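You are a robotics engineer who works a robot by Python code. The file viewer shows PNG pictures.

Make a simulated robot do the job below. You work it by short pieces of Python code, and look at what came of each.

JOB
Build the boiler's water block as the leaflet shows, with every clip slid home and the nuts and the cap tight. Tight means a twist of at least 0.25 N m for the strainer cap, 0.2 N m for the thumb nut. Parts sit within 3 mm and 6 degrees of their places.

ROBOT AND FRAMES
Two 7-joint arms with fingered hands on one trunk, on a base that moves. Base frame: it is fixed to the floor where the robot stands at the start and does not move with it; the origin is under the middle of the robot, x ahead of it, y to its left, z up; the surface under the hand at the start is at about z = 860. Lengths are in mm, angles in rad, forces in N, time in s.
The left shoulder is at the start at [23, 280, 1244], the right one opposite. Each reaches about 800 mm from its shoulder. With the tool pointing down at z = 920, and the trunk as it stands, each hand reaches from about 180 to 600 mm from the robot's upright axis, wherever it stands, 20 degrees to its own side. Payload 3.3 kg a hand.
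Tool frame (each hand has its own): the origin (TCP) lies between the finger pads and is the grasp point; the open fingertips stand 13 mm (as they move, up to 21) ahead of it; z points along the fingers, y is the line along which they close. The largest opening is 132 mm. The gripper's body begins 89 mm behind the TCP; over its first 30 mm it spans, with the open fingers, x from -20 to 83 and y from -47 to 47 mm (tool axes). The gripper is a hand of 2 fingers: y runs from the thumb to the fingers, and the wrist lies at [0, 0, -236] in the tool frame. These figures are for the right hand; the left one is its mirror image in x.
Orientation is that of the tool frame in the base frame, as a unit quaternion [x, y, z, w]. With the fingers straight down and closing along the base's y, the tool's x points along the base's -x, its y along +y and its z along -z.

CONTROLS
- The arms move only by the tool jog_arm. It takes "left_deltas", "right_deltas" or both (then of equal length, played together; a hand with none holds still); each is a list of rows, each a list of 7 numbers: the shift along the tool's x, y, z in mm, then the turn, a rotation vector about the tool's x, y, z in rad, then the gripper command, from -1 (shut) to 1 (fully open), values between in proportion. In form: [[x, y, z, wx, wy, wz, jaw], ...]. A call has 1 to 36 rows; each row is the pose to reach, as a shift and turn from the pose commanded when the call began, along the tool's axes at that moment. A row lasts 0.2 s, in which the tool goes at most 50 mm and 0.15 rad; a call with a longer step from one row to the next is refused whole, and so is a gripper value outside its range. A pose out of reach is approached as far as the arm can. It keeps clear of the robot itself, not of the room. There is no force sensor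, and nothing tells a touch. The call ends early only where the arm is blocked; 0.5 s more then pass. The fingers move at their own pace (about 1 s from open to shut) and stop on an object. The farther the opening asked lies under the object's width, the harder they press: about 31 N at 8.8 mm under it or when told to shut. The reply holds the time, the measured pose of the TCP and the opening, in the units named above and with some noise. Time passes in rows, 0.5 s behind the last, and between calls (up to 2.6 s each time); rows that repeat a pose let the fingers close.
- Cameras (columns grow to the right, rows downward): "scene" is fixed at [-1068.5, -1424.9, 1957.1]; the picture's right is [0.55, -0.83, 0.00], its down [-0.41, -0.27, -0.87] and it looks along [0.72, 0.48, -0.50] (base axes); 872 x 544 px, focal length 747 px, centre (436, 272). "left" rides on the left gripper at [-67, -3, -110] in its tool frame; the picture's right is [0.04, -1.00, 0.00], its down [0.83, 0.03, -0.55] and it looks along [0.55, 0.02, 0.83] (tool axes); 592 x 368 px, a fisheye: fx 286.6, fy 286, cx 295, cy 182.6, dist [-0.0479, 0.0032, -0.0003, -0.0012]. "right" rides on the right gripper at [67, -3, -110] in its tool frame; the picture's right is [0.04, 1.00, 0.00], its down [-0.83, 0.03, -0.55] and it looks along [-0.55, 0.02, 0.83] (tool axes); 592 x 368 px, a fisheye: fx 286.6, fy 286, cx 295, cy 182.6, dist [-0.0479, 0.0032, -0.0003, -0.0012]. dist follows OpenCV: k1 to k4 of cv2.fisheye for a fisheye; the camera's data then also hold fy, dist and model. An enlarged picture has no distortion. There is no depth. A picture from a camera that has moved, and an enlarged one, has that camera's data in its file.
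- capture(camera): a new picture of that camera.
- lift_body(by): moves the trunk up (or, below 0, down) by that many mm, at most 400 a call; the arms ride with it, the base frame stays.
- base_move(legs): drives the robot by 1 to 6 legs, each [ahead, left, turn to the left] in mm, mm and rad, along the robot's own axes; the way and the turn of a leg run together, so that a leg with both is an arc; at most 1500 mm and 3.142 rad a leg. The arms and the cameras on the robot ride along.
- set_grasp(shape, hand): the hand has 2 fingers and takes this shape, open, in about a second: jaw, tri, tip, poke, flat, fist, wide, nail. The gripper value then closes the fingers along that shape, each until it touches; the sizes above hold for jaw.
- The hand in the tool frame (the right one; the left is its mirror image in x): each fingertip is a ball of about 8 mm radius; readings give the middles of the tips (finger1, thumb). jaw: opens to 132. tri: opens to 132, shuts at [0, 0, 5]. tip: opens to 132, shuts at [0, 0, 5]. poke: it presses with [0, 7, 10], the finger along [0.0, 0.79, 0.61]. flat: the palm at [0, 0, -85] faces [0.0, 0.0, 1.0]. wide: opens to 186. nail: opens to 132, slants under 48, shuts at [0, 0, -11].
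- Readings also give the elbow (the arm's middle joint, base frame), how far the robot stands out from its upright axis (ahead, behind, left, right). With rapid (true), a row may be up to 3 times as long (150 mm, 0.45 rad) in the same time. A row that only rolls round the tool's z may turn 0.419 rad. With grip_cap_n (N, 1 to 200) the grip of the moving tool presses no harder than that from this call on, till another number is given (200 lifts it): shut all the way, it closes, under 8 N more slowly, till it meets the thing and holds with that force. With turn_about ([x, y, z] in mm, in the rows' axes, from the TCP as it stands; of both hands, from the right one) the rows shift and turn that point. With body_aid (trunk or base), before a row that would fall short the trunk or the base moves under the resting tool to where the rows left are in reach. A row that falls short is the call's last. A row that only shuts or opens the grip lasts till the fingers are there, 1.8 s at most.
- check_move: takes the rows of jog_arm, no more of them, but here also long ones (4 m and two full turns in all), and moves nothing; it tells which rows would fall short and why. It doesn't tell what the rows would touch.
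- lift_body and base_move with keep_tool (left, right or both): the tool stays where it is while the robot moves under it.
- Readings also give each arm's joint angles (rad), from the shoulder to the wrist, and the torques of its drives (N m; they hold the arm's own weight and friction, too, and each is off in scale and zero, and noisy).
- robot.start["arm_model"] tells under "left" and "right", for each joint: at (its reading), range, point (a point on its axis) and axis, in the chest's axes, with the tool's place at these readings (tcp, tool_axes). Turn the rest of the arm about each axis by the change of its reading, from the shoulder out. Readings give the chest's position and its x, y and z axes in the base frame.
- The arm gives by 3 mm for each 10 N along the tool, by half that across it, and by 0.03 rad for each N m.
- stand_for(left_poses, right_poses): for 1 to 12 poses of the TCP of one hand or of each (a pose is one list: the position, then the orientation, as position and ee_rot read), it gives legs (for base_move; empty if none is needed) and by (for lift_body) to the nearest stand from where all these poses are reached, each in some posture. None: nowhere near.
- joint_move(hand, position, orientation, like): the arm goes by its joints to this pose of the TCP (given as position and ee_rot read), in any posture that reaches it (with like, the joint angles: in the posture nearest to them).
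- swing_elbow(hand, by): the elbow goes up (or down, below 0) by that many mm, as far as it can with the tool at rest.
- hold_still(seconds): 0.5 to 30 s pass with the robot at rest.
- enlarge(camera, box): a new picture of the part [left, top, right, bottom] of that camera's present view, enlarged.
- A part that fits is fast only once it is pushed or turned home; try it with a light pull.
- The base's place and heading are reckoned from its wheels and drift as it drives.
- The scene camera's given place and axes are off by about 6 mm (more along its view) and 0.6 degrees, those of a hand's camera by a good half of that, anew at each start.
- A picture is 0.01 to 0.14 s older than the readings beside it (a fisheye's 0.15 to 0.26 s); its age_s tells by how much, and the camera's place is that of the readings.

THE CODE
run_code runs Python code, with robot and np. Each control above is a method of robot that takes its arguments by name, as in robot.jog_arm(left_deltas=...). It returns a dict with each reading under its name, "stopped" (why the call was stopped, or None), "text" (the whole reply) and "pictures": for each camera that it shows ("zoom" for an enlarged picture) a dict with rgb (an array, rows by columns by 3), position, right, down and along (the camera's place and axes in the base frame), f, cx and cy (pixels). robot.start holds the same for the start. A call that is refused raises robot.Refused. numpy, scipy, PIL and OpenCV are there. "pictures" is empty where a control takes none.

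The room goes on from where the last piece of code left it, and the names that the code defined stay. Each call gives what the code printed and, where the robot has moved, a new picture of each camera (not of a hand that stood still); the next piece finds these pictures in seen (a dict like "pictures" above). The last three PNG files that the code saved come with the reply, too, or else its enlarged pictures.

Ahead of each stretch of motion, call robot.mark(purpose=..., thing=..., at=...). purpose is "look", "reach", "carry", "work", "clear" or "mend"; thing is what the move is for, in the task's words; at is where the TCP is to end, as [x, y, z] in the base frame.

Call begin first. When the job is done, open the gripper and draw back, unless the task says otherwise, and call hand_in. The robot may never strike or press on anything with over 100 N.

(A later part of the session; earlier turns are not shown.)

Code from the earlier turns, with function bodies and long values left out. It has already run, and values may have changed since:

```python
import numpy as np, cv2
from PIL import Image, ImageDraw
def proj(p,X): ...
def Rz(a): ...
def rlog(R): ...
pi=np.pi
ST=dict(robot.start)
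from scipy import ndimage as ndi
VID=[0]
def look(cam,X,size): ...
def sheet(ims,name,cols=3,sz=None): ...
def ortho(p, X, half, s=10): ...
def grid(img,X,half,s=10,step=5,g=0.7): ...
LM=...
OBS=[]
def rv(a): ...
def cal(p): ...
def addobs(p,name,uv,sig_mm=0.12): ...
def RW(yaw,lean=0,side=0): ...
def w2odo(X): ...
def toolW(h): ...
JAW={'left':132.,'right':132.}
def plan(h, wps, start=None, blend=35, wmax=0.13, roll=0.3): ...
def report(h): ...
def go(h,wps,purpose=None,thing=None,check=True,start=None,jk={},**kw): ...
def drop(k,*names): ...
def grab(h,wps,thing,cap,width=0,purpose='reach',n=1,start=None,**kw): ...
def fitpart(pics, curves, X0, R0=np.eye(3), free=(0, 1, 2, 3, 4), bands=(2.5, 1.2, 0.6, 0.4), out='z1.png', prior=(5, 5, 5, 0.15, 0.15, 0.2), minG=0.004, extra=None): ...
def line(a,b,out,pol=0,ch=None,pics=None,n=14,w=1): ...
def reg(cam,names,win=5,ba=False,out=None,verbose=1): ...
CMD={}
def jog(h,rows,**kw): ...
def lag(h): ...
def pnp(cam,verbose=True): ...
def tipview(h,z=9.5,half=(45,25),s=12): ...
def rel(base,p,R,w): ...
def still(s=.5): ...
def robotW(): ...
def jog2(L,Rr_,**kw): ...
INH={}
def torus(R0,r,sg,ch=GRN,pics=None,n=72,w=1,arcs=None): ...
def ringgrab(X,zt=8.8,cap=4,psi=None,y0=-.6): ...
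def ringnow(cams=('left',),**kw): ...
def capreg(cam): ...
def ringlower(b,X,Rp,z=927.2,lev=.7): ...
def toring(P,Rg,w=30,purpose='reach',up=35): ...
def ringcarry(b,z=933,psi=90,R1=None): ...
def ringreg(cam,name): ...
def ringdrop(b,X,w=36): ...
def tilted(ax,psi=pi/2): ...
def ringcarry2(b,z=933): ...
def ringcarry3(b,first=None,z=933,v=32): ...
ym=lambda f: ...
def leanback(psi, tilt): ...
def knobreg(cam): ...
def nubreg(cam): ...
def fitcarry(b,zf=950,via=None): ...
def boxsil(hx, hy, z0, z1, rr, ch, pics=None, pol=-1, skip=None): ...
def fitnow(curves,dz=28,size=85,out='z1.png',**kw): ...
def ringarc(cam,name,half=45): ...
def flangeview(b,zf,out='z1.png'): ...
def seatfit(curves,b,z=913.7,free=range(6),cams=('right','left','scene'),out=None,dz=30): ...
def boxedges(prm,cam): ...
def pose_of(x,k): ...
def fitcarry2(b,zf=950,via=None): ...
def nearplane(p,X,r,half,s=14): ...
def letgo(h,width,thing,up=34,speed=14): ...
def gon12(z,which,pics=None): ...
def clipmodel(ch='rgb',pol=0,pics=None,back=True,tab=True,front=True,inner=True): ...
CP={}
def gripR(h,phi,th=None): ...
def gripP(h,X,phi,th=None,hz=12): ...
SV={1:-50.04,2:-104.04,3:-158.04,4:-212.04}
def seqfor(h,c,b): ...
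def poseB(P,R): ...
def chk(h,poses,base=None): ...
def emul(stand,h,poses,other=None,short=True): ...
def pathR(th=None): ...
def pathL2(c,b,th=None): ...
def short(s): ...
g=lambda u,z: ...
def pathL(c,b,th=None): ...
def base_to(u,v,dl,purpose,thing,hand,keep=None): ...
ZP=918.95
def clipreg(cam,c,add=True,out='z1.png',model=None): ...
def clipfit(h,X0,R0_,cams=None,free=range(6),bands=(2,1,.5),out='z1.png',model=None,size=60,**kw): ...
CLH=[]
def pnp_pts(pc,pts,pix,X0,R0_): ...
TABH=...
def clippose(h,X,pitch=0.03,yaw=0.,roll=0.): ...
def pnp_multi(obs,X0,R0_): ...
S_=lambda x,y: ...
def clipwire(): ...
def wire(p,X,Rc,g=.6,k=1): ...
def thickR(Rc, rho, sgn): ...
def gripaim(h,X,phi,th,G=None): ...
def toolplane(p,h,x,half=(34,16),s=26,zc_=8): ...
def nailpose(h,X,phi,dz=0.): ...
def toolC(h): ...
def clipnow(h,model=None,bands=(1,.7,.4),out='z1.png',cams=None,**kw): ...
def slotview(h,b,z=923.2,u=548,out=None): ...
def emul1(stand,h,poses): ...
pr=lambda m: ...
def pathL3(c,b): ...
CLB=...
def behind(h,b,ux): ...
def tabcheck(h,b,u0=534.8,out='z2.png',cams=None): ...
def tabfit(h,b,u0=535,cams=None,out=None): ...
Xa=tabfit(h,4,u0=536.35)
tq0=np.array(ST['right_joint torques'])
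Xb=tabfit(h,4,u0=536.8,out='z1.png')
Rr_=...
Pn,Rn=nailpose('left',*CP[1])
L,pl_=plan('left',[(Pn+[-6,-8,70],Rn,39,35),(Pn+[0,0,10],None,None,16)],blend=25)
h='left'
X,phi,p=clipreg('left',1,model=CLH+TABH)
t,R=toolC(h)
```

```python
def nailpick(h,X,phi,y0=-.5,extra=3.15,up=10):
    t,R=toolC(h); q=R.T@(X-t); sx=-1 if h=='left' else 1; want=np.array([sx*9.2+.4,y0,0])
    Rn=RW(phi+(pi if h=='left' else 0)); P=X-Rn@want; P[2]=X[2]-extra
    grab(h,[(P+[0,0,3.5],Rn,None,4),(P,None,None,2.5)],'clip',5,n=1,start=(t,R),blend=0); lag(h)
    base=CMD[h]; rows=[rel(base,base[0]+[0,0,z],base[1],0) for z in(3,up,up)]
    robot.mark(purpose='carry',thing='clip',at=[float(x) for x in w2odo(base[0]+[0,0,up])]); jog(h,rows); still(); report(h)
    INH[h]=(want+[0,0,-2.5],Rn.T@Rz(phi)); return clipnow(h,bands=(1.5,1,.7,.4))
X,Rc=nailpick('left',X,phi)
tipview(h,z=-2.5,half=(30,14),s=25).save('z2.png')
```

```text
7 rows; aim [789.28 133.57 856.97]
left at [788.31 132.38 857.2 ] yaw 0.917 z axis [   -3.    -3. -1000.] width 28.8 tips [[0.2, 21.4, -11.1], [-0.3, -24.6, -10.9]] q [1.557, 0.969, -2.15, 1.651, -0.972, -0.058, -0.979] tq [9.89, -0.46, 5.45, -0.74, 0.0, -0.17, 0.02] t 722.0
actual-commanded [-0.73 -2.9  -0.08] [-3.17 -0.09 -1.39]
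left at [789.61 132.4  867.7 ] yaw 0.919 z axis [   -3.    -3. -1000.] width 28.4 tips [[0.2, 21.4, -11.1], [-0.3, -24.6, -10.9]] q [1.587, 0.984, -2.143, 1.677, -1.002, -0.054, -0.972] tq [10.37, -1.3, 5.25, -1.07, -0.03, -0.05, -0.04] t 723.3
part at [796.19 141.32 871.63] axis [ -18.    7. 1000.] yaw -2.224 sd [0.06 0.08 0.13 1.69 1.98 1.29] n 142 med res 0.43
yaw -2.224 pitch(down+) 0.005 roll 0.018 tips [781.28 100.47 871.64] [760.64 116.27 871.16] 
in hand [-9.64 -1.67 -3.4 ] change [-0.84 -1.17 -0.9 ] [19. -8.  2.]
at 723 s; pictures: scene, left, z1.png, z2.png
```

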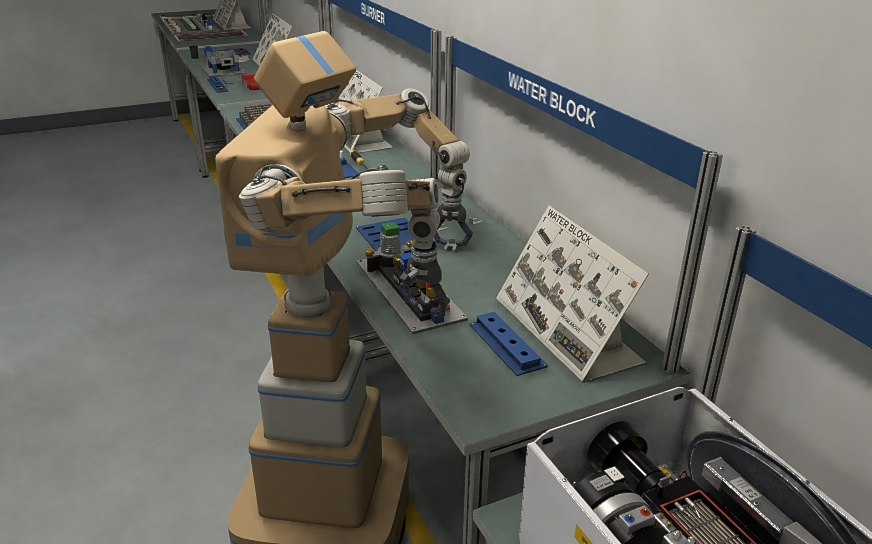

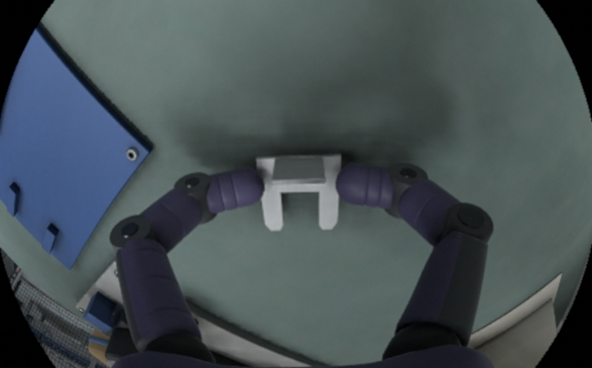

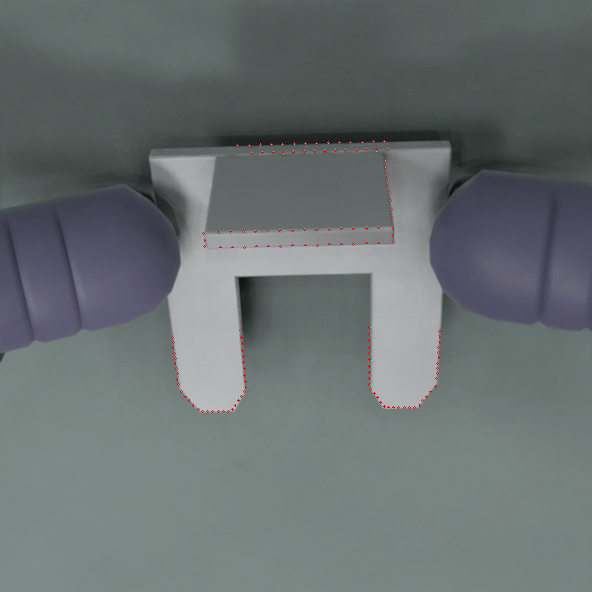

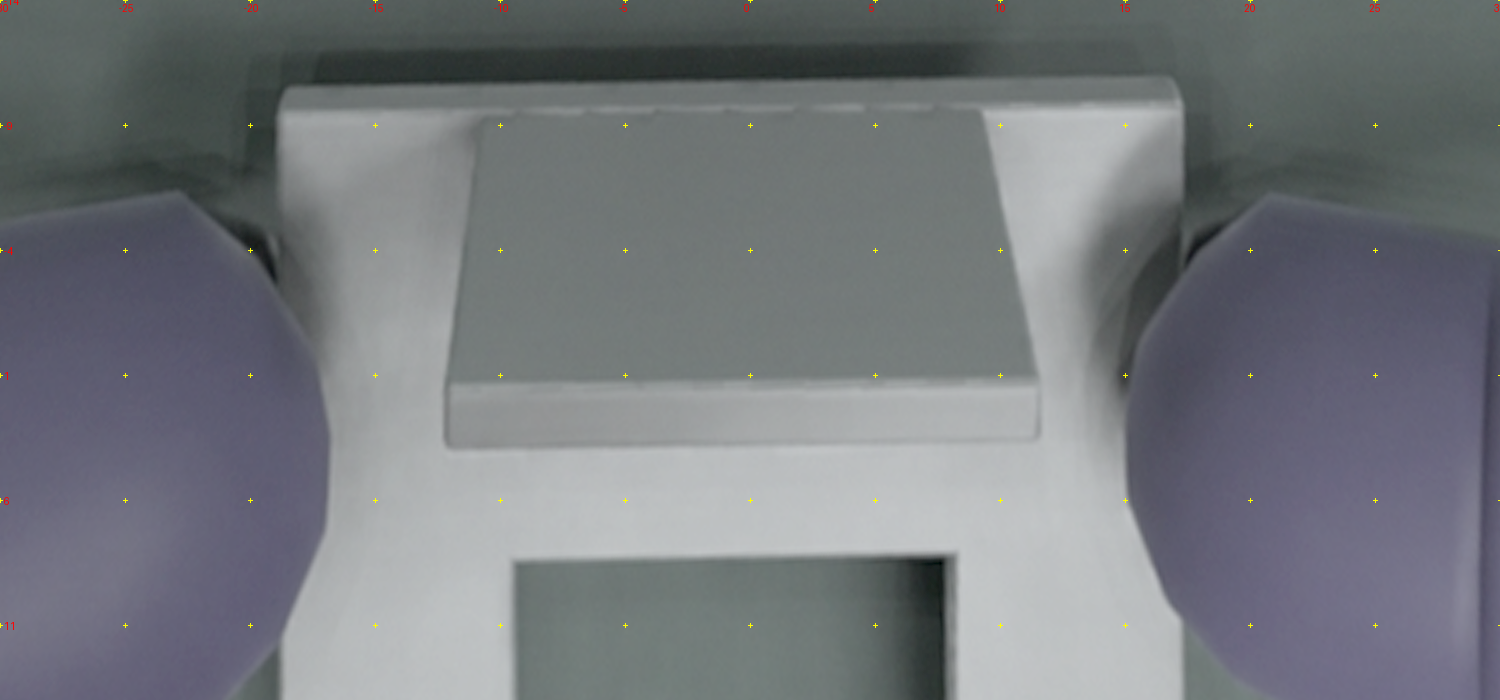

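```python
def clipcarry(h,b,vias,zh=4.):
    t,R=toolW(h); P,Rg=clippose(h,[498,SV[b],ZP+zh+.7],pitch=.02); dR=rlog(Rg@R.T)
    wps=[(t+[0,0,16],None,None,12)]+[(np.array(p,float),rv(dR*f)@R,None,38) for p,f in vias]
    wps+=[([P[0]+40,P[1],1000],Rg,None,36),([P[0]-5,P[1],994],None,None,24),(P+[-3,0,14],None,None,22),(P,None,None,8)]
    go(h,wps,'carry','clip',blend=[8]+[50]*len(vias)+[20,10,5]); still()
clipcarry('left',3,[([760,80,960],.3),([660,-80,1003],.75)])
reg('left',['sNR','sFR','sNL']); X,Rc=clipnow(h,out='z2.png')
sheet([slotview(h,3,z=919,u=540),slotview(h,3)],'z1.png',2)
```

```text
27 rows; aim [ 507.6  -159.76  920.16]
left at [ 507.95 -159.95  919.5 ] yaw -3.142 z axis [   -9.   -17. -1000.] width 28.0 tips [[0.2, 21.4, -11.1], [-0.1, -25.0, -9.0]] q [1.627, -0.157, -1.958, 1.758, -1.155, -0.033, 2.473] tq [10.7, 0.37, 6.11, -1.02, 0.04, -0.08, -0.01] t 729.7
sNR [ 2.23 -0.37] r2.41 q0.00  | sFR [-0.87  3.85] r2.44 q0.22 DROPPED | sNL [ 1.62 -0.23] r2.03 q0.13 DROPPED | 
pnp left [ -0.82   0.47  -0.35   0.7    0.84 -11.04] {'sNR': 0.1}
toolW [ 507.96 -161.12  918.02] z [  -12.   -15. -1000.] read [ 507.86 -160.    919.5 ]
part at [ 498.74 -158.6   921.08] axis [ 25.  58. 998.] yaw -0.015 sd [0.1  0.04 0.15 2.3  1.27 1.34] n 138 med res 0.41
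yaw -0.015 pitch(down+) 0.025 roll -0.059 tips [ 540.4  -146.26  919.3 ] [ 540.04 -172.21  920.82] 
in hand [-9.28 -2.37 -2.98] change [ 0.36 -0.7   0.42] [-62.  -5.   1.]
at 730 s; pictures: scene, left, z2.png, z1.png
```

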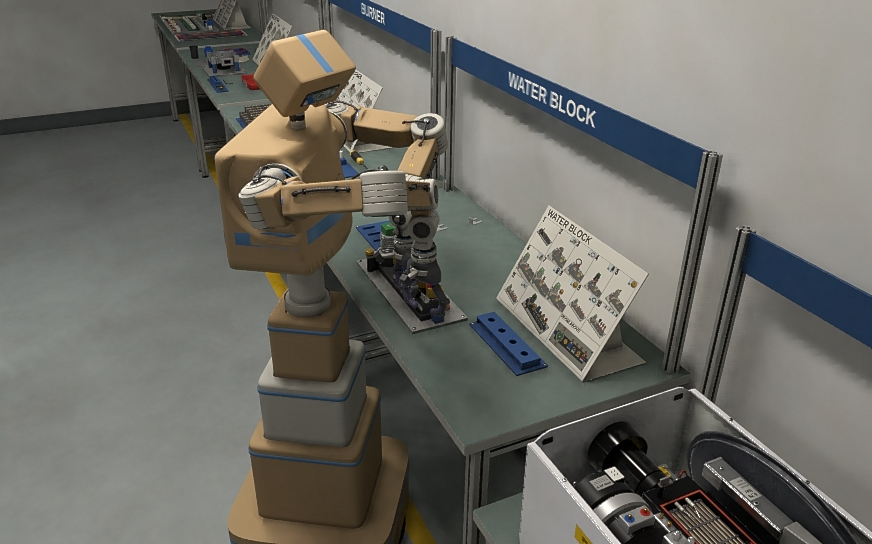

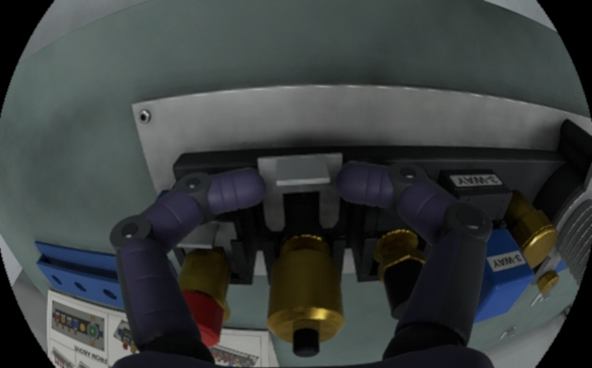

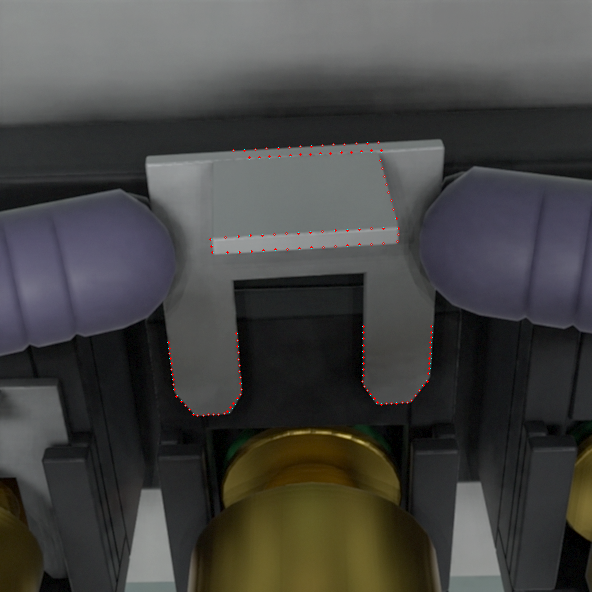

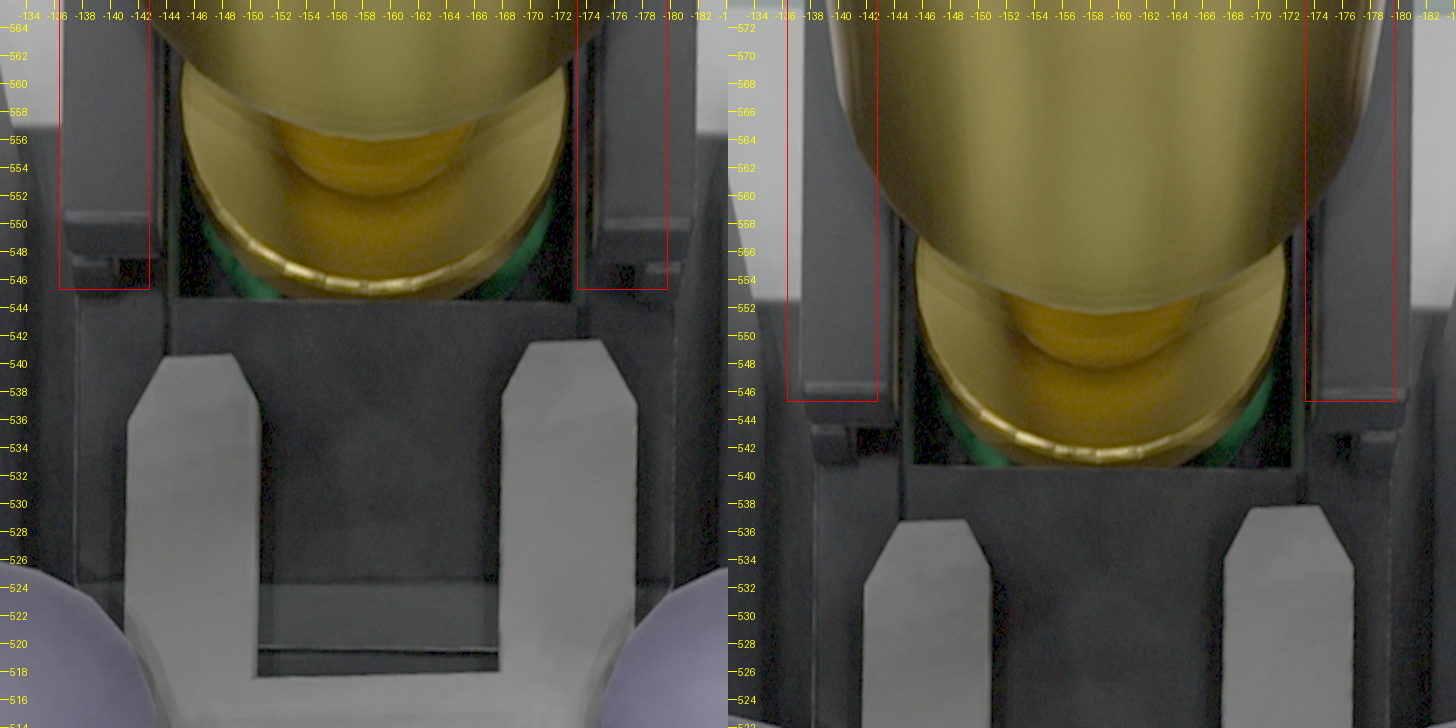

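```python
def sockmodel(dv,pics,full=True):
    C=[]
    for s in(1,-1):
        C.append(line([-14,dv+21.7*s,923.0-917],[-6,dv+21.7*s,923.0-917],[0,s,0],0,None,pics,6))
        C.append(line([-14,dv+15.3*s,923.0-917],[-6,dv+15.3*s,923.0-917],[0,-s,0],-1,None,pics,6))
    C.append(line([-15.4,dv-14,0],[-15.4,dv+14,0],[1,0,0],0,None,pics,14))
    return C
def railcorners(h,b,show=True):
    # picks the top front edges and outer sides of the rails of up to three sockets in top views; returns apparent corner positions
    out=[];ims=[]
    for bb in(b-1,b,b+1):
        if bb not in SV: continue
        for s in(1,-1):
            c=np.array([546,SV[bb]+18.5*s,923.2]); pc=cal(look(h,c,22)); im=grid(ortho(pc,c,7,s=20),c,7,s=20,step=1,g=.45); ims.append(im)
    return ims
sheet(railcorners(h,3),'z1.png',6)
```

```text
at 730 s; pictures: z1.png
```

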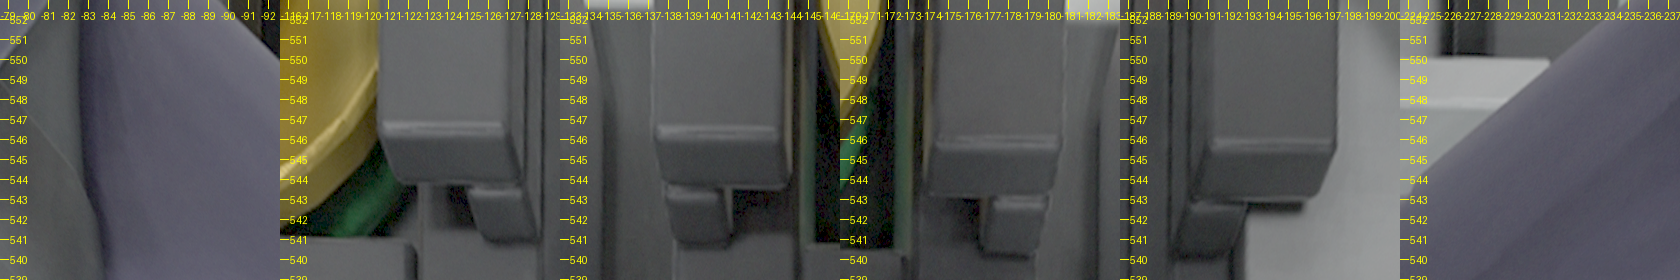

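```python
for bb in SV:
    for s,nm in((1,'L'),(-1,'R')): LM['rl%d%s'%(bb,nm)]=np.array([545.3,SV[bb]+18.5*s,923.2])
def railreg(h,names,out=None,win=2.2):
    ims=[]; k=(h,VID[0])
    for nm in names:
        c=LM[nm]; p=look(h,c,22); pc=cal(p); S=20; I=ortho(pc,c,7,s=S); G=ndi.gaussian_filter(np.sqrt(I.astype(float).mean(2)/255),1.5); n=(I.shape[0]-1)/2; j=0.
        for it in range(2):
            pr_=G[:,int(n+j-40):int(n+j+40)].mean(1); g=-np.gradient(pr_); lo,hi=int(n-win*S),int(n+win*S); i=lo+g[lo:hi].argmax()
            row=G[i-70:i-20].mean(0); gg=np.abs(np.gradient(row)); gg=np.minimum(gg,np.percentile(gg,97)); gg=ndi.gaussian_filter1d(gg,2); offs=np.arange(-int(win*S),int(win*S)+1)
            sc_=np.array([np.sqrt(gg[int(n+o-63.5)]*gg[int(n+o+64.5)]) for o in offs]); j=offs[sc_.argmax()]
        X=c+[(n-i)/S+.2,-j/S,0]; 
        if any(o[0]==k and o[1]==nm for o in OBS): drop(k,nm)
        addobs(p,nm,proj(pc,X)); print(nm,(X-c)[:2].round(2),end=' | ')
        im=Image.fromarray((255*(I/255.)**.45).astype(np.uint8)); d=ImageDraw.Draw(im); y=i-4; d.line([n+j-64,y,n+j+64,y],fill=(255,0,0)); d.line([n+j-64,y,n+j-64,y-60],fill=(255,0,0)); d.line([n+j+64,y,n+j+64,y-60],fill=(255,0,0)); ims.append(im)
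    print(); pnp(h)
    if out: sheet(ims,out,6)
railreg(h,['rl2R','rl3L','rl3R','rl4L'],out='z1.png'); X,Rc=clipnow(h,out=None); print(toolW(h))
```

```text
rl2R [ 1.08 -1.05] | rl3L [ 0.88 -0.75] | rl3R [ 0.42 -1.  ] | rl4L [ 0.27 -0.75] | 
pnp left [-1.61  0.68  0.02 -1.07  2.12 -2.52] {'sNR': 0.3, 'rl2R': 0.8, 'rl3L': 1.5, 'rl3R': 1.3, 'rl4L': 0.4}
part at [ 497.84 -158.12  921.33] axis [ 27.  60. 998.] yaw -0.007 sd [0.1  0.04 0.14 2.3  1.28 1.34] n 139 med res 0.38
yaw -0.007 pitch(down+) 0.026 roll -0.061 tips [ 539.39 -145.45  919.45] [ 539.25 -171.4   921.02] 
in hand [-9.28 -2.34 -2.93] change [0.   0.03 0.05] [ 0. -1.  0.]
(array([ 507.07, -160.55,  918.32]), array([[ 1.  , -0.  , -0.01],
       [-0.  , -1.  , -0.02],
       [-0.01,  0.02, -1.  ]]))
at 730 s; pictures: z1.png
```

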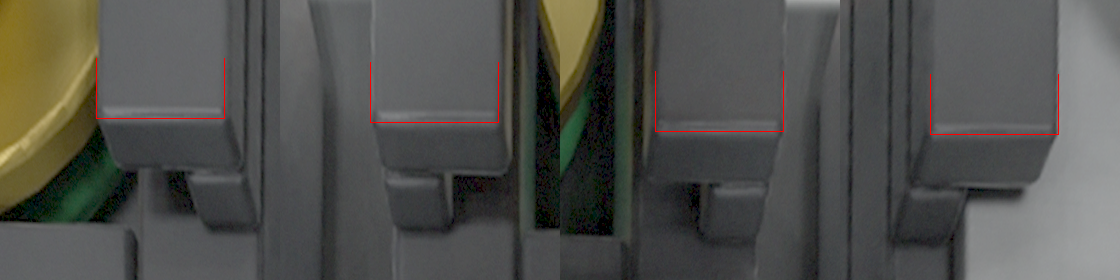

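```python
P,Rg=clippose(h,[501,SV[3],920.75],pitch=.02)
go(h,[(P,Rg,None,1.5)],'carry','clip',wmax=.04); still()
reg('left',['sNR']); railreg(h,['rl2R','rl3L','rl3R','rl4L']); X,Rc=clipnow(h,out=None)
sheet([slotview(h,3,z=919,u=540)],'z1.png',2)
```

```text
4 rows; aim [ 510.27 -160.23  917.66]
left at [ 509.7  -161.91  919.8 ] yaw -3.134 z axis [  -5.   44. -999.] width 28.0 tips [[-0.4, 22.3, -10.9], [0.1, -23.4, -10.9]] q [1.628, -0.201, -1.965, 1.672, -1.189, 0.044, 2.445] tq [10.66, -0.82, 5.55, -0.89, 0.0, 0.04, 0.03] t 731.3
sNR [ 2.12 -1.14] r2.43 q0.00  | 
pnp left [-0.93  0.91 -0.53  1.2   1.   -8.54] {'sNR': 0.1}
toolW [ 509.66 -160.78  917.96] z [  -9.   44. -999.] read [ 509.56 -161.88  919.8 ]
rl2R [ 1.08 -0.2 ] | rl3L [ 0.92 -0.05] | rl3R [ 0.58 -0.45] | rl4L [-1.92 -0.2 ] | 
reject rl4L
pnp left [-1.17  0.84 -0.77 -0.42  2.31 -3.18] {'sNR': 0.2, 'rl2R': 0.6, 'rl3L': 1.3, 'rl3R': 0.9}
part at [ 499.68 -158.34  921.51] axis [  25.    7. 1000.] yaw -0.030 sd [0.1  0.06 0.15 3.79 1.52 1.81] n 129 med res 0.49
yaw -0.030 pitch(down+) 0.025 roll -0.008 tips [ 541.53 -146.58  920.38] [ 540.76 -172.56  920.59] 
in hand [-9.62 -2.53 -3.68] change [-0.33 -0.19 -0.75] [-6.  0. 31.]
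at 732 s; pictures: scene, left, z1.png
```

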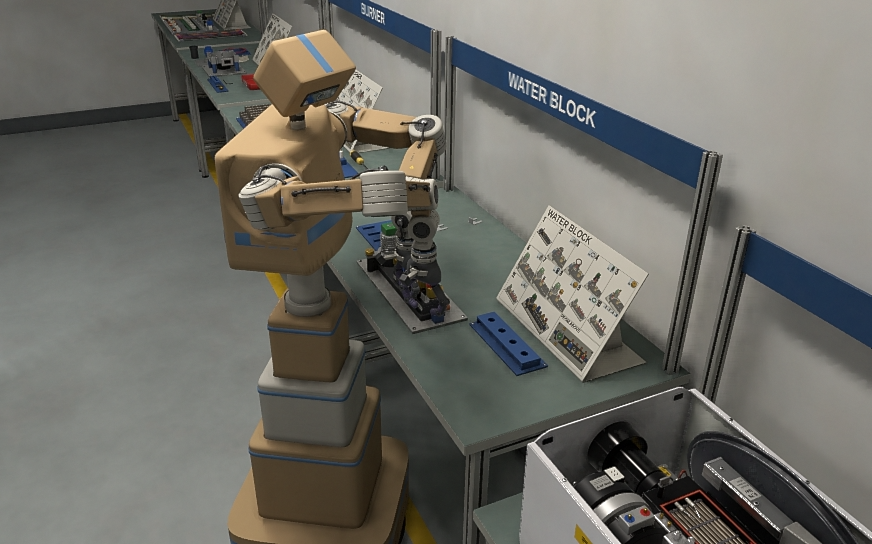

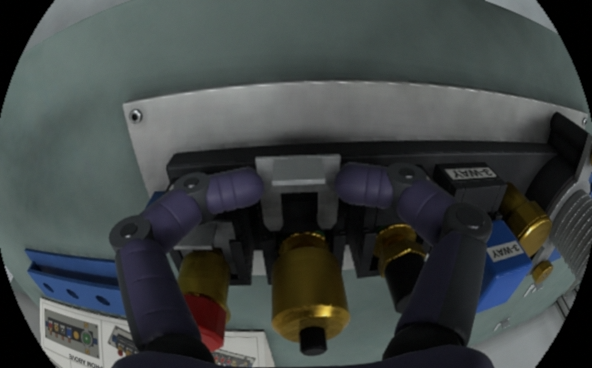

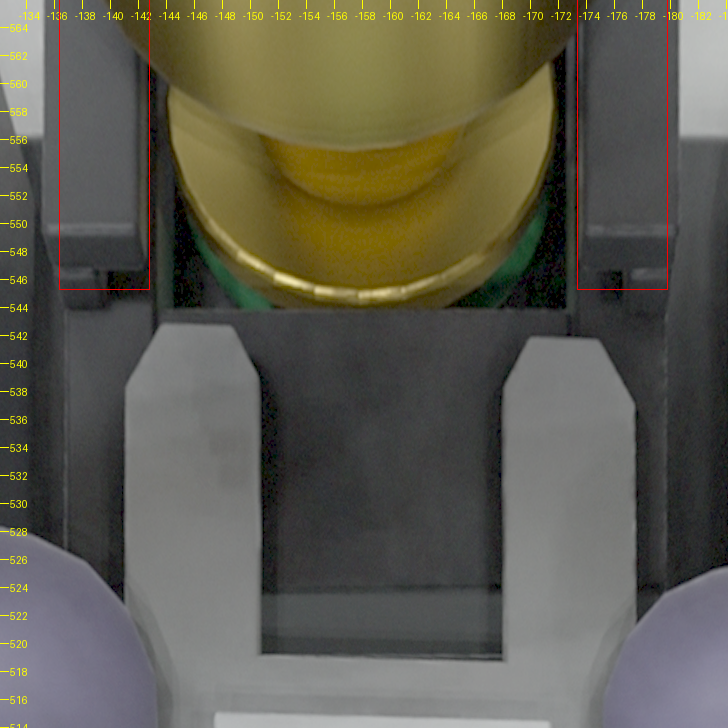

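```python
INH[h]=(np.array([-9.6,-1.7,-3.4]),rv([.062,0,0])@rv([0,0,-.031])@INH[h][1])
X,Rc=clipnow(h,bands=(1.5,1,.7,.4),out='z1.png'); print(ST['left_fingertips'],ST['left_joint torques'])
```

```text
part at [ 499.86 -159.53  921.16] axis [ 25. -43. 999.] yaw 0.004 sd [0.09 0.04 0.14 2.31 1.26 1.31] n 137 med res 0.34
yaw 0.004 pitch(down+) 0.025 roll 0.043 tips [ 541.31 -146.37  920.66] [ 541.39 -172.35  919.55] 
in hand [-9.43 -1.33 -3.38] change [0.17 0.37 0.02] [-12.  -2.  -2.]
[[-0.4, 22.3, -10.9], [0.1, -23.4, -10.9]] [11.47, 0.21, 5.87, -0.46, -0.07, 0.0, -0.01]
at 732 s; pictures: z1.png
```

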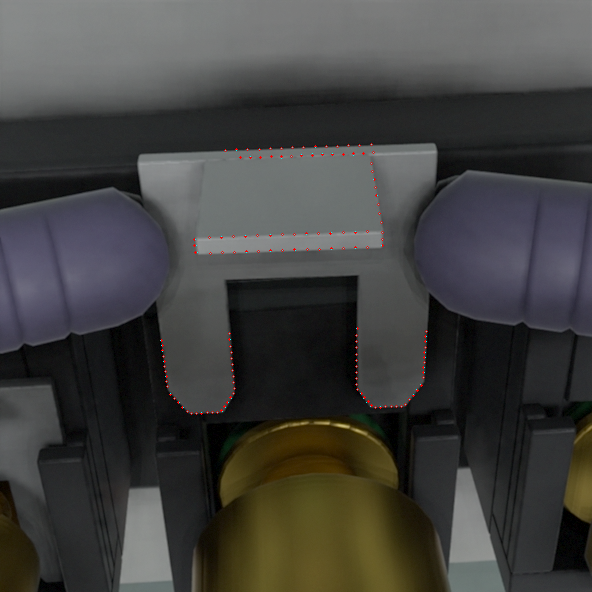

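```python
P,Rg=clippose(h,[501,SV[3],920.6],pitch=.025,roll=.006)
go(h,[(P,Rg,None,1.5)],'carry','clip',wmax=.04); still()
reg('left',['sNR']); railreg(h,['rl2R','rl3L','rl3R']); X,Rc=clipnow(h,bands=(1.5,1,.7,.4),out='z2.png')
sheet([slotview(h,3,z=919,u=540)],'z1.png',2)
```

```text
2 rows; aim [ 510.4  -159.35  917.12]
left at [ 510.68 -158.28  919.5 ] yaw -3.136 z axis [   -5.    11. -1000.] width 28.0 tips [[-0.4, 22.3, -10.9], [0.1, -23.4, -10.9]] q [1.627, -0.173, -1.96, 1.723, -1.175, -0.002, 2.464] tq [11.3, -0.09, 6.15, -1.13, 0.0, -0.05, -0.03] t 732.6
sNR [ 0.25 -0.87] r2.42 q0.00  | 
pnp left [-0.19  0.52 -0.25  0.66  0.26  0.79] {'sNR': 0.0}
toolW [ 509.85 -159.29  918.25] z [   -7.    14. -1000.] read [ 510.91 -158.26  919.4 ]
rl2R [-0.08  0.1 ] | rl3L [-0.08  0.35] | rl3R [-0.08  0.05] | 
pnp left [ 0.04  0.51 -0.36  0.62  0.61 -0.46] {'sNR': 0.1, 'rl2R': 0.8, 'rl3L': 1.4, 'rl3R': 0.7}
part at [ 500.63 -158.14  921.61] axis [  22.  -15. 1000.] yaw 0.004 sd [0.1  0.04 0.14 2.38 1.29 1.34] n 138 med res 0.43
yaw 0.004 pitch(down+) 0.022 roll 0.015 tips [ 542.07 -144.97  920.9 ] [ 542.17 -170.97  920.51] 
in hand [-9.43 -1.35 -3.4 ] change [ 0.   -0.02 -0.01] [1. 1. 1.]
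at 733 s; pictures: scene, z2.png, z1.png
```

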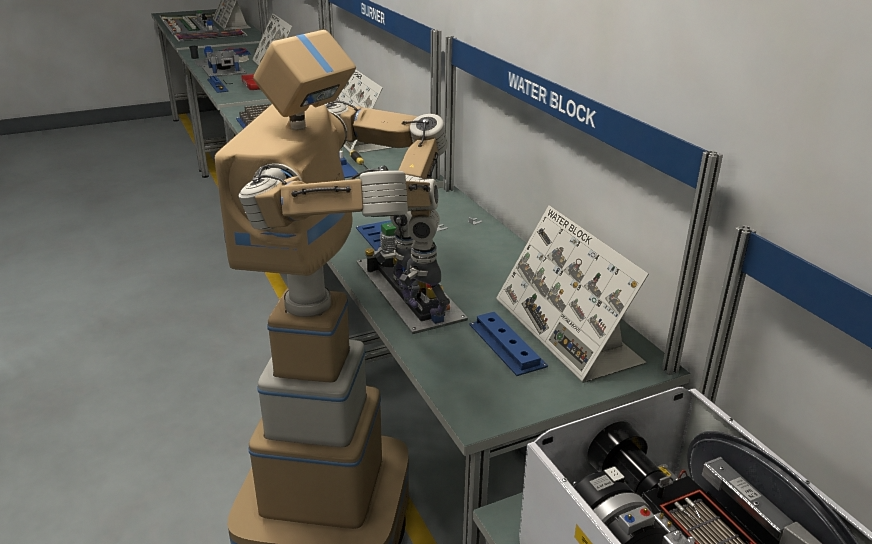

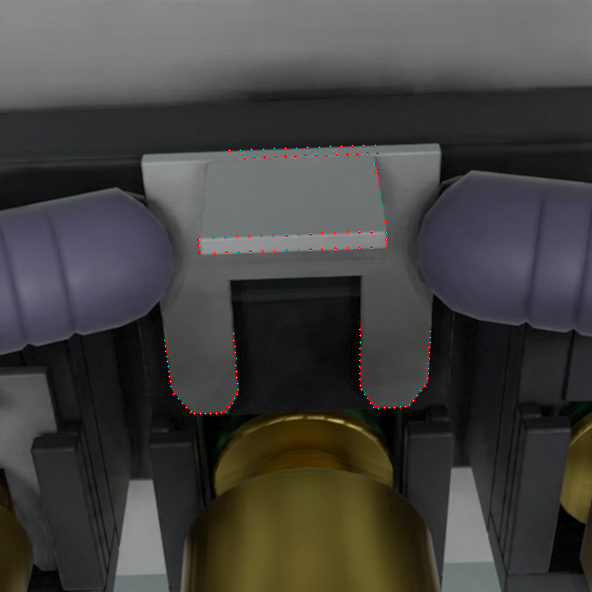

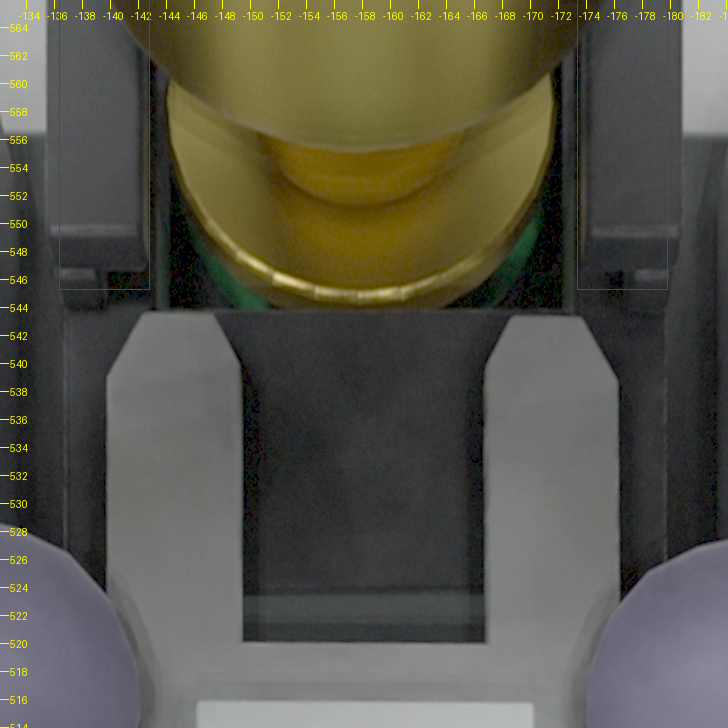

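```python
def slidein(h,b,X,Rc,names,ue=509.6,zt=919.35):
    t,R=toolW(h); tz=(X+Rc@[41.5,0,0])[2]; d=np.array([0,SV[b]-(X+Rc@[30,0,0])[1],zt-tz])
    go(h,[(t+d+[.5,0,0],None,None,1.2),(t+d+[ue-X[0],0,0.15],None,None,2.5)],'work','clip',blend=0); still()
    reg(h,['sNR','sNL']); railreg(h,names); X,Rc=clipnow(h,model=CLB,bands=(1.5,1,.7,.4),out='z2.png'); slotview(h,b,z=919,u=540).save('z1.png'); return X,Rc
X,Rc=slidein(h,3,X,Rc,['rl2R','rl3L','rl3R'])
```

```text
7 rows; aim [ 519.01 -159.41  916.92]
left at [ 516.58 -159.81  915.7 ] yaw -3.136 z axis [   -8.    12. -1000.] width 28.1 tips [[-0.4, 22.3, -10.9], [0.0, -25.2, -11.5]] q [1.621, -0.159, -1.969, 1.703, -1.164, 0.002, 2.431] tq [12.71, 2.03, 3.67, -2.25, -1.56, -0.98, -0.03] t 734.5
sNR [ 1.   -0.95] r2.42 q0.00  | sNL [ 0.03 -0.37] r2.14 q0.14 DROPPED | 
pnp left [-0.45  0.66 -0.35  0.84  0.49 -3.51] {'sNR': 0.1}
toolW [ 515.84 -159.71  915.24] z [  -12.    13. -1000.] read [ 516.58 -159.81  915.7 ]
rl2R [0.33 0.  ] | rl3L [0.27 0.3 ] | rl3R [0.17 0.  ] | 
pnp left [-0.54  0.36 -0.49  1.39  0.66 -1.78] {'sNR': 0.2, 'rl2R': 1.1, 'rl3L': 1.6, 'rl3R': 0.5}
part at [ 503.72 -158.22  917.3 ] axis [-113.  -10.  994.] yaw -0.010 sd [0.1  0.05 0.16 3.78 1.83 1.86] n 103 med res 0.30
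yaw -0.010 pitch(down+) -0.113 roll 0.012 tips [ 545.07 -145.64  922.14] [ 544.84 -171.63  921.84] 
in hand [-12.04  -1.66  -2.05] change [-2.61 -0.32  1.35] [ -4. 140.   9.]
at 735 s; pictures: scene, left, z2.png, z1.png
```

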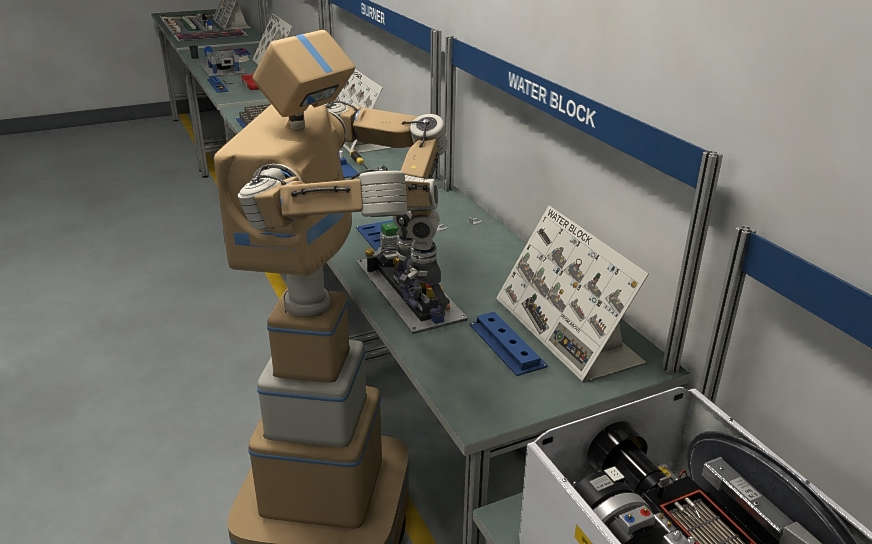

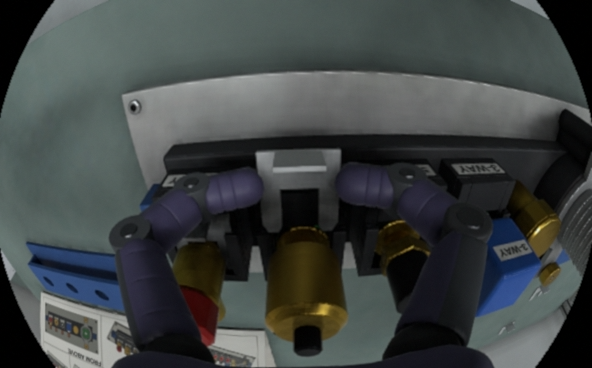

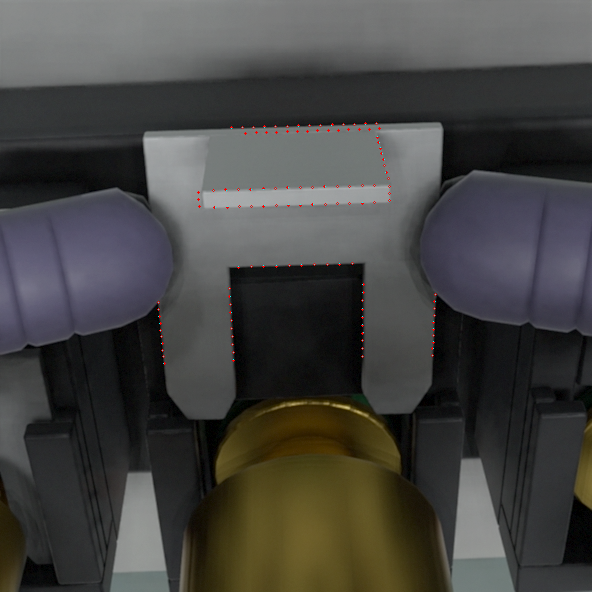

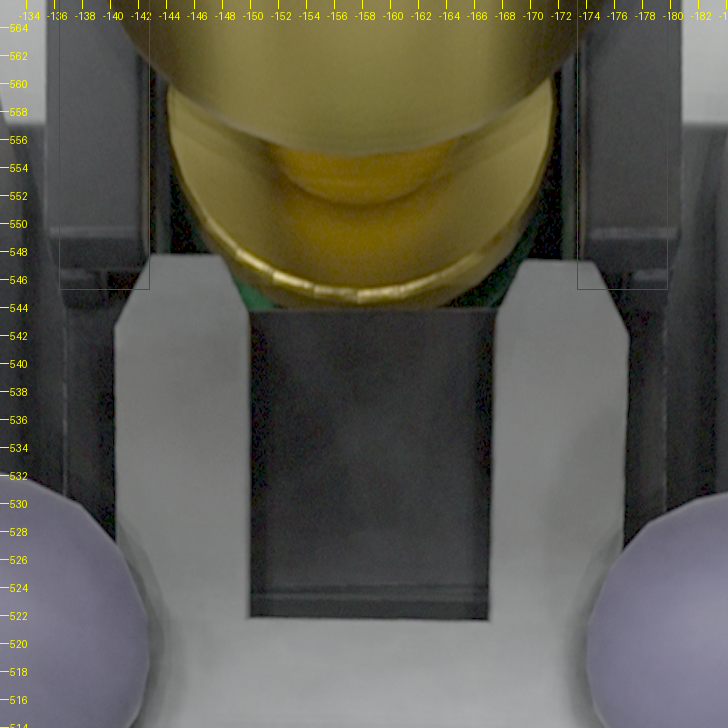

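```python
t,R=toolW(h); P,Rg=clippose(h,[494,SV[3],924.5],pitch=.075)
go(h,[(t+[-6,0,2],None,None,3),(P+[-2,0,0],Rg,None,4)],'mend','clip',blend=2,wmax=.07); still(); report(h)
reg(h,['sNR']); railreg(h,['rl2R','rl3L','rl3R']); X,Rc=clipnow(h,bands=(1.5,1,.7,.4),out='z2.png')
```

```text
7 rows; aim [ 503.41 -159.58  920.09]
left at [ 508.46 -158.54  920.4 ] yaw -3.130 z axis [-196.   -5. -981.] width 27.8 tips [[0.2, 21.8, -9.6], [0.5, -24.9, -11.3]] q [1.583, -0.026, -1.925, 1.7, -1.086, 0.099, 2.311] tq [11.29, -0.47, 6.08, -0.61, 0.2, 0.08, 0.02] t 736.9
left at [ 508.41 -158.45  920.3 ] yaw -3.129 z axis [-193.   -7. -981.] width 27.7 tips [[0.2, 21.8, -9.6], [0.5, -24.9, -11.3]] q [1.583, -0.028, -1.925, 1.7, -1.086, 0.099, 2.311] tq [11.59, -0.97, 5.72, -0.3, 0.16, 0.12, 0.04] t 737.4
sNR [ 1.09 -0.28] r2.42 q0.00  | 
pnp left [-0.39  0.26 -0.14  0.36  0.39 -5.91] {'sNR': 0.0}
toolW [ 507.18 -158.75  919.67] z [-196.   -4. -981.] read [ 508.41 -158.45  920.3 ]
rl2R [ 0.62 -0.4 ] | rl3L [ 0.52 -0.1 ] | rl3R [ 0.33 -0.6 ] | 
pnp left [-0.42  0.59 -0.25 -1.7   2.31 -2.28] {'sNR': 0.4, 'rl2R': 0.9, 'rl3L': 2.0, 'rl3R': 1.4}
part at [ 495.82 -157.34  922.79] axis [ 74. -18. 997.] yaw -0.000 sd [0.07 0.04 0.16 2.73 1.47 1.39] n 137 med res 0.37
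yaw -0.000 pitch(down+) 0.074 roll 0.018 tips [ 537.22 -144.35  919.97] [ 537.19 -170.34  919.5 ] 
in hand [-11.54  -1.26  -1.06] change [0.5  0.41 0.99] [26.  0. -5.]
at 737 s; pictures: scene, left, z2.png
```

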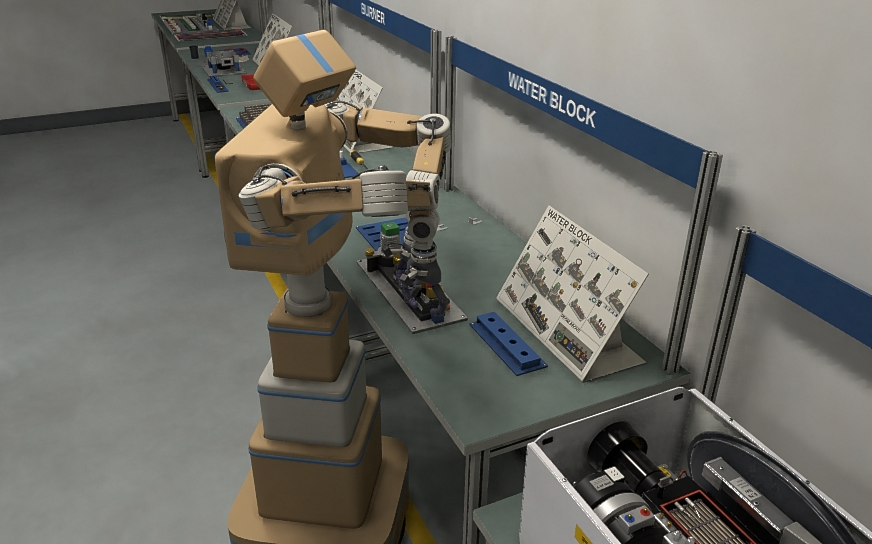

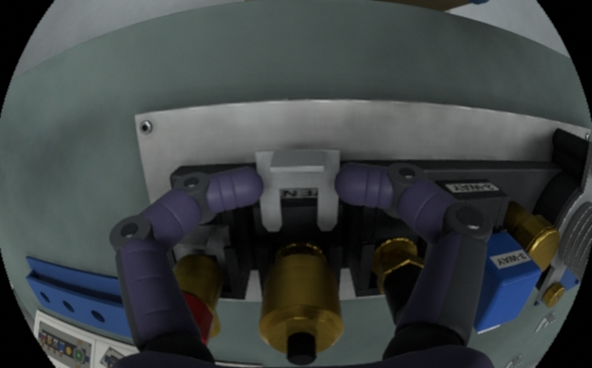

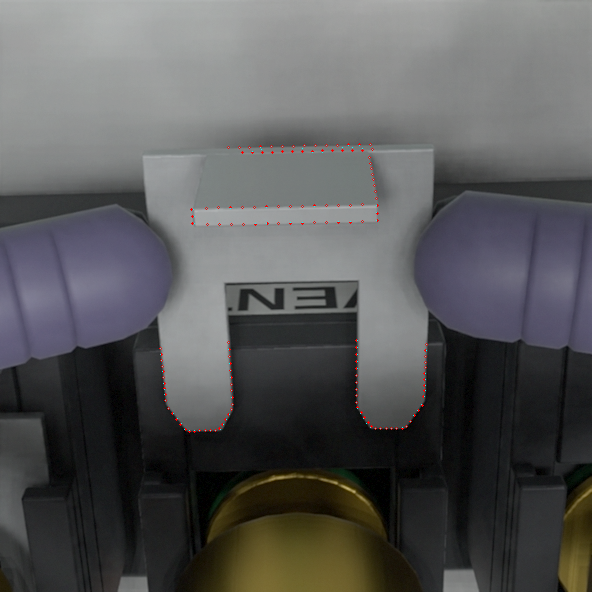

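```python
t,R=toolW(h)
go(h,[(t+[6,-.7,-.4],None,None,2.5)],'work','clip'); still()
reg(h,['sNR']); railreg(h,['rl2R','rl3L','rl3R']); X,Rc=clipnow(h,bands=(1.5,1,.7,.4),out='z2.png'); slotview(h,3,z=919,u=540).save('z1.png')
```

```text
4 rows; aim [ 512.93 -159.21  919.08]
left at [ 514.41 -159.79  920.8 ] yaw -3.130 z axis [-196.   -5. -981.] width 28.0 tips [[0.0, 21.1, -10.9], [0.5, -24.9, -11.3]] q [1.587, -0.019, -1.927, 1.682, -1.086, 0.112, 2.286] tq [11.53, -0.45, 5.3, -0.94, 0.25, 0.1, 0.04] t 738.4
sNR [-0.43  0.6 ] r2.41 q0.00  | 
pnp left [ 0.18 -0.41  0.17 -0.52 -0.2   1.82] {'sNR': 0.0}
toolW [ 513.06 -159.9   920.02] z [-195.   -6. -981.] read [ 514.14 -159.73  920.8 ]
rl2R [-0.17  0.15] | rl3L [-0.12  0.45] | rl3R [-0.38  0.  ] | 
pnp left [ 0.73 -0.29  0.   -1.46  1.34 -0.34] {'sNR': 0.5, 'rl2R': 1.0, 'rl3L': 2.1, 'rl3R': 1.8}
part at [ 502.34 -158.51  923.15] axis [ 72.   1. 997.] yaw 0.005 sd [0.07 0.04 0.16 2.69 1.42 1.39] n 134 med res 0.33
yaw 0.005 pitch(down+) 0.072 roll -0.000 tips [ 543.67 -145.31  920.17] [ 543.79 -171.31  920.18] 
in hand [-11.51  -1.6   -1.13] change [ 0.03 -0.35 -0.08] [-19.   1.   0.]
at 739 s; pictures: scene, left, z2.png, z1.png
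```

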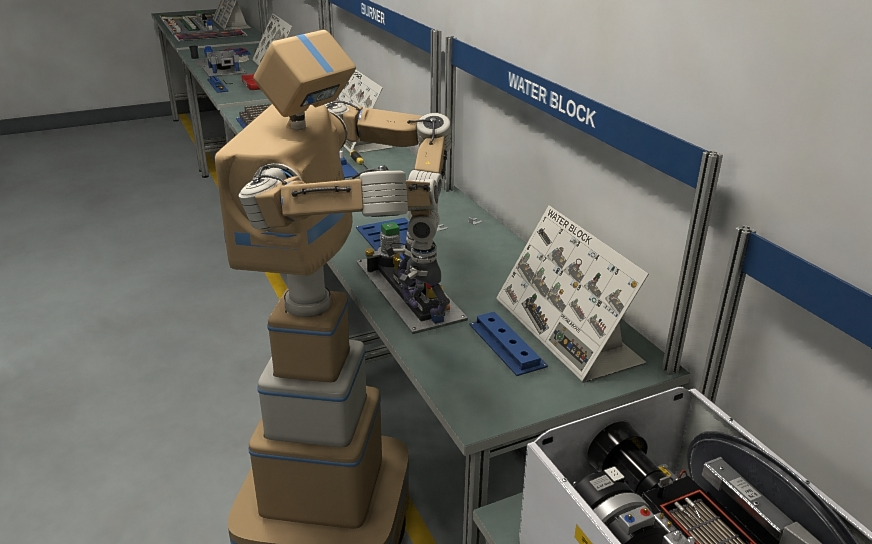

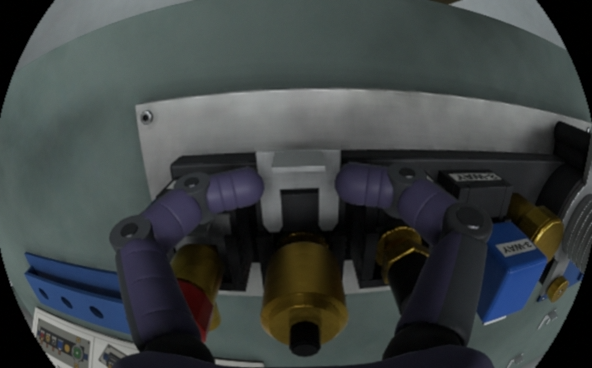

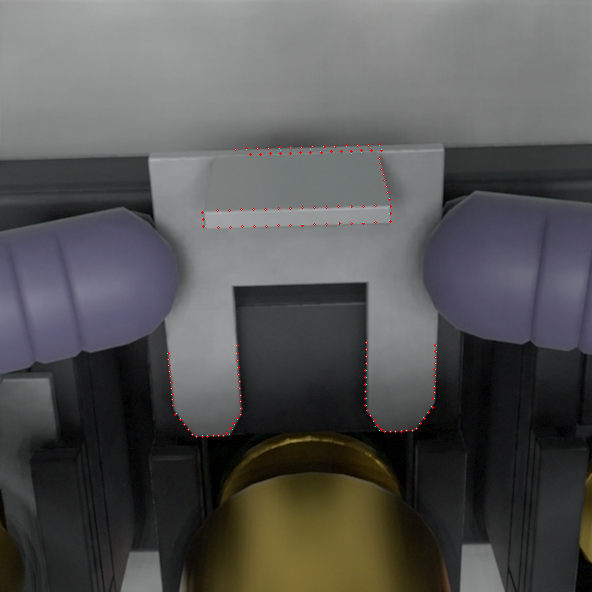

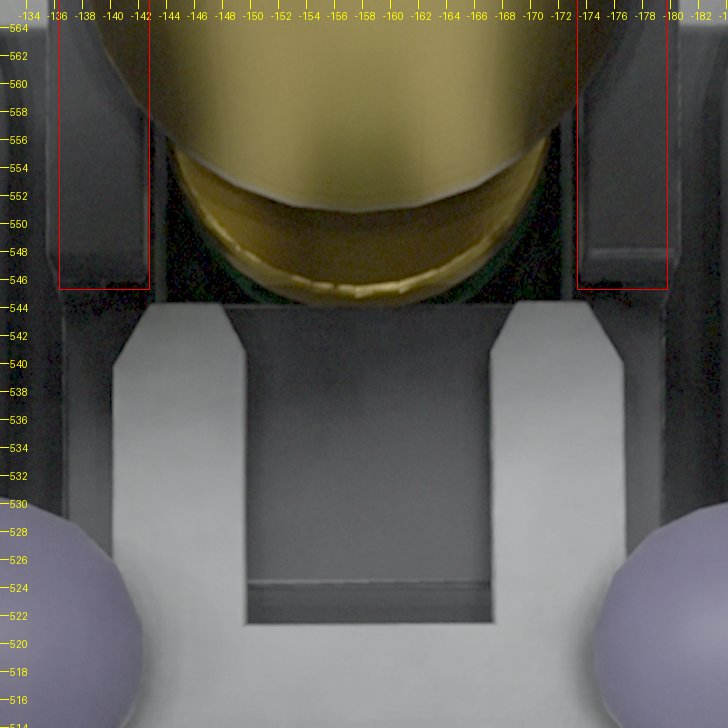

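```python
t,R=toolW(h)
go(h,[(t+[2,.3,-.6],None,None,2),(t+[7,.4,-.7],None,None,2.5)],'work','clip',blend=1); still()
reg(h,['sNR']); railreg(h,['rl2R','rl3L','rl3R']); X,Rc=clipnow(h,model=CLB,bands=(1.5,1,.7,.4),out='z2.png'); slotview(h,3,z=919,u=540).save('z1.png')
```

```text
5 rows; aim [ 520.42 -159.59  919.09]
left at [ 519.51 -160.29  921.1 ] yaw -3.129 z axis [-193.   -7. -981.] width 28.0 tips [[0.0, 21.4, -10.0], [0.5, -24.9, -11.3]] q [1.588, -0.007, -1.93, 1.677, -1.084, 0.117, 2.271] tq [11.68, 0.08, 5.86, -0.7, 0.4, 0.03, -0.01] t 740.4
sNR [1.8  0.72] r2.42 q0.00  | 
pnp left [ -0.57  -0.38   0.12  -0.46   0.51 -11.27] {'sNR': 0.0}
toolW [ 520.55 -158.85  920.01] z [-194.   -4. -981.] read [ 519.82 -160.21  920.7 ]
rl2R [ 0.27 -0.05] | rl3L [1.98 0.1 ] | rl3R [ 1.52 -0.55] | 
reject rl2R
pnp left [-1.21 -0.65 -1.11 -3.11  2.82 -0.33] {'sNR': 0.3, 'rl3L': 0.7, 'rl3R': 1.0}
part at [ 508.23 -157.65  922.35] axis [ 79.   3. 997.] yaw 0.013 sd [0.07 0.05 0.17 3.98 1.9  2.12] n 109 med res 0.32
yaw 0.013 pitch(down+) 0.079 roll -0.002 tips [ 549.42 -144.11  919.07] [ 549.77 -170.11  919.11] 
in hand [-11.92  -1.4   -1.36] change [-0.42  0.2  -0.23] [-1. -7. -9.]
at 741 s; pictures: scene, left, z2.png, z1.png
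```

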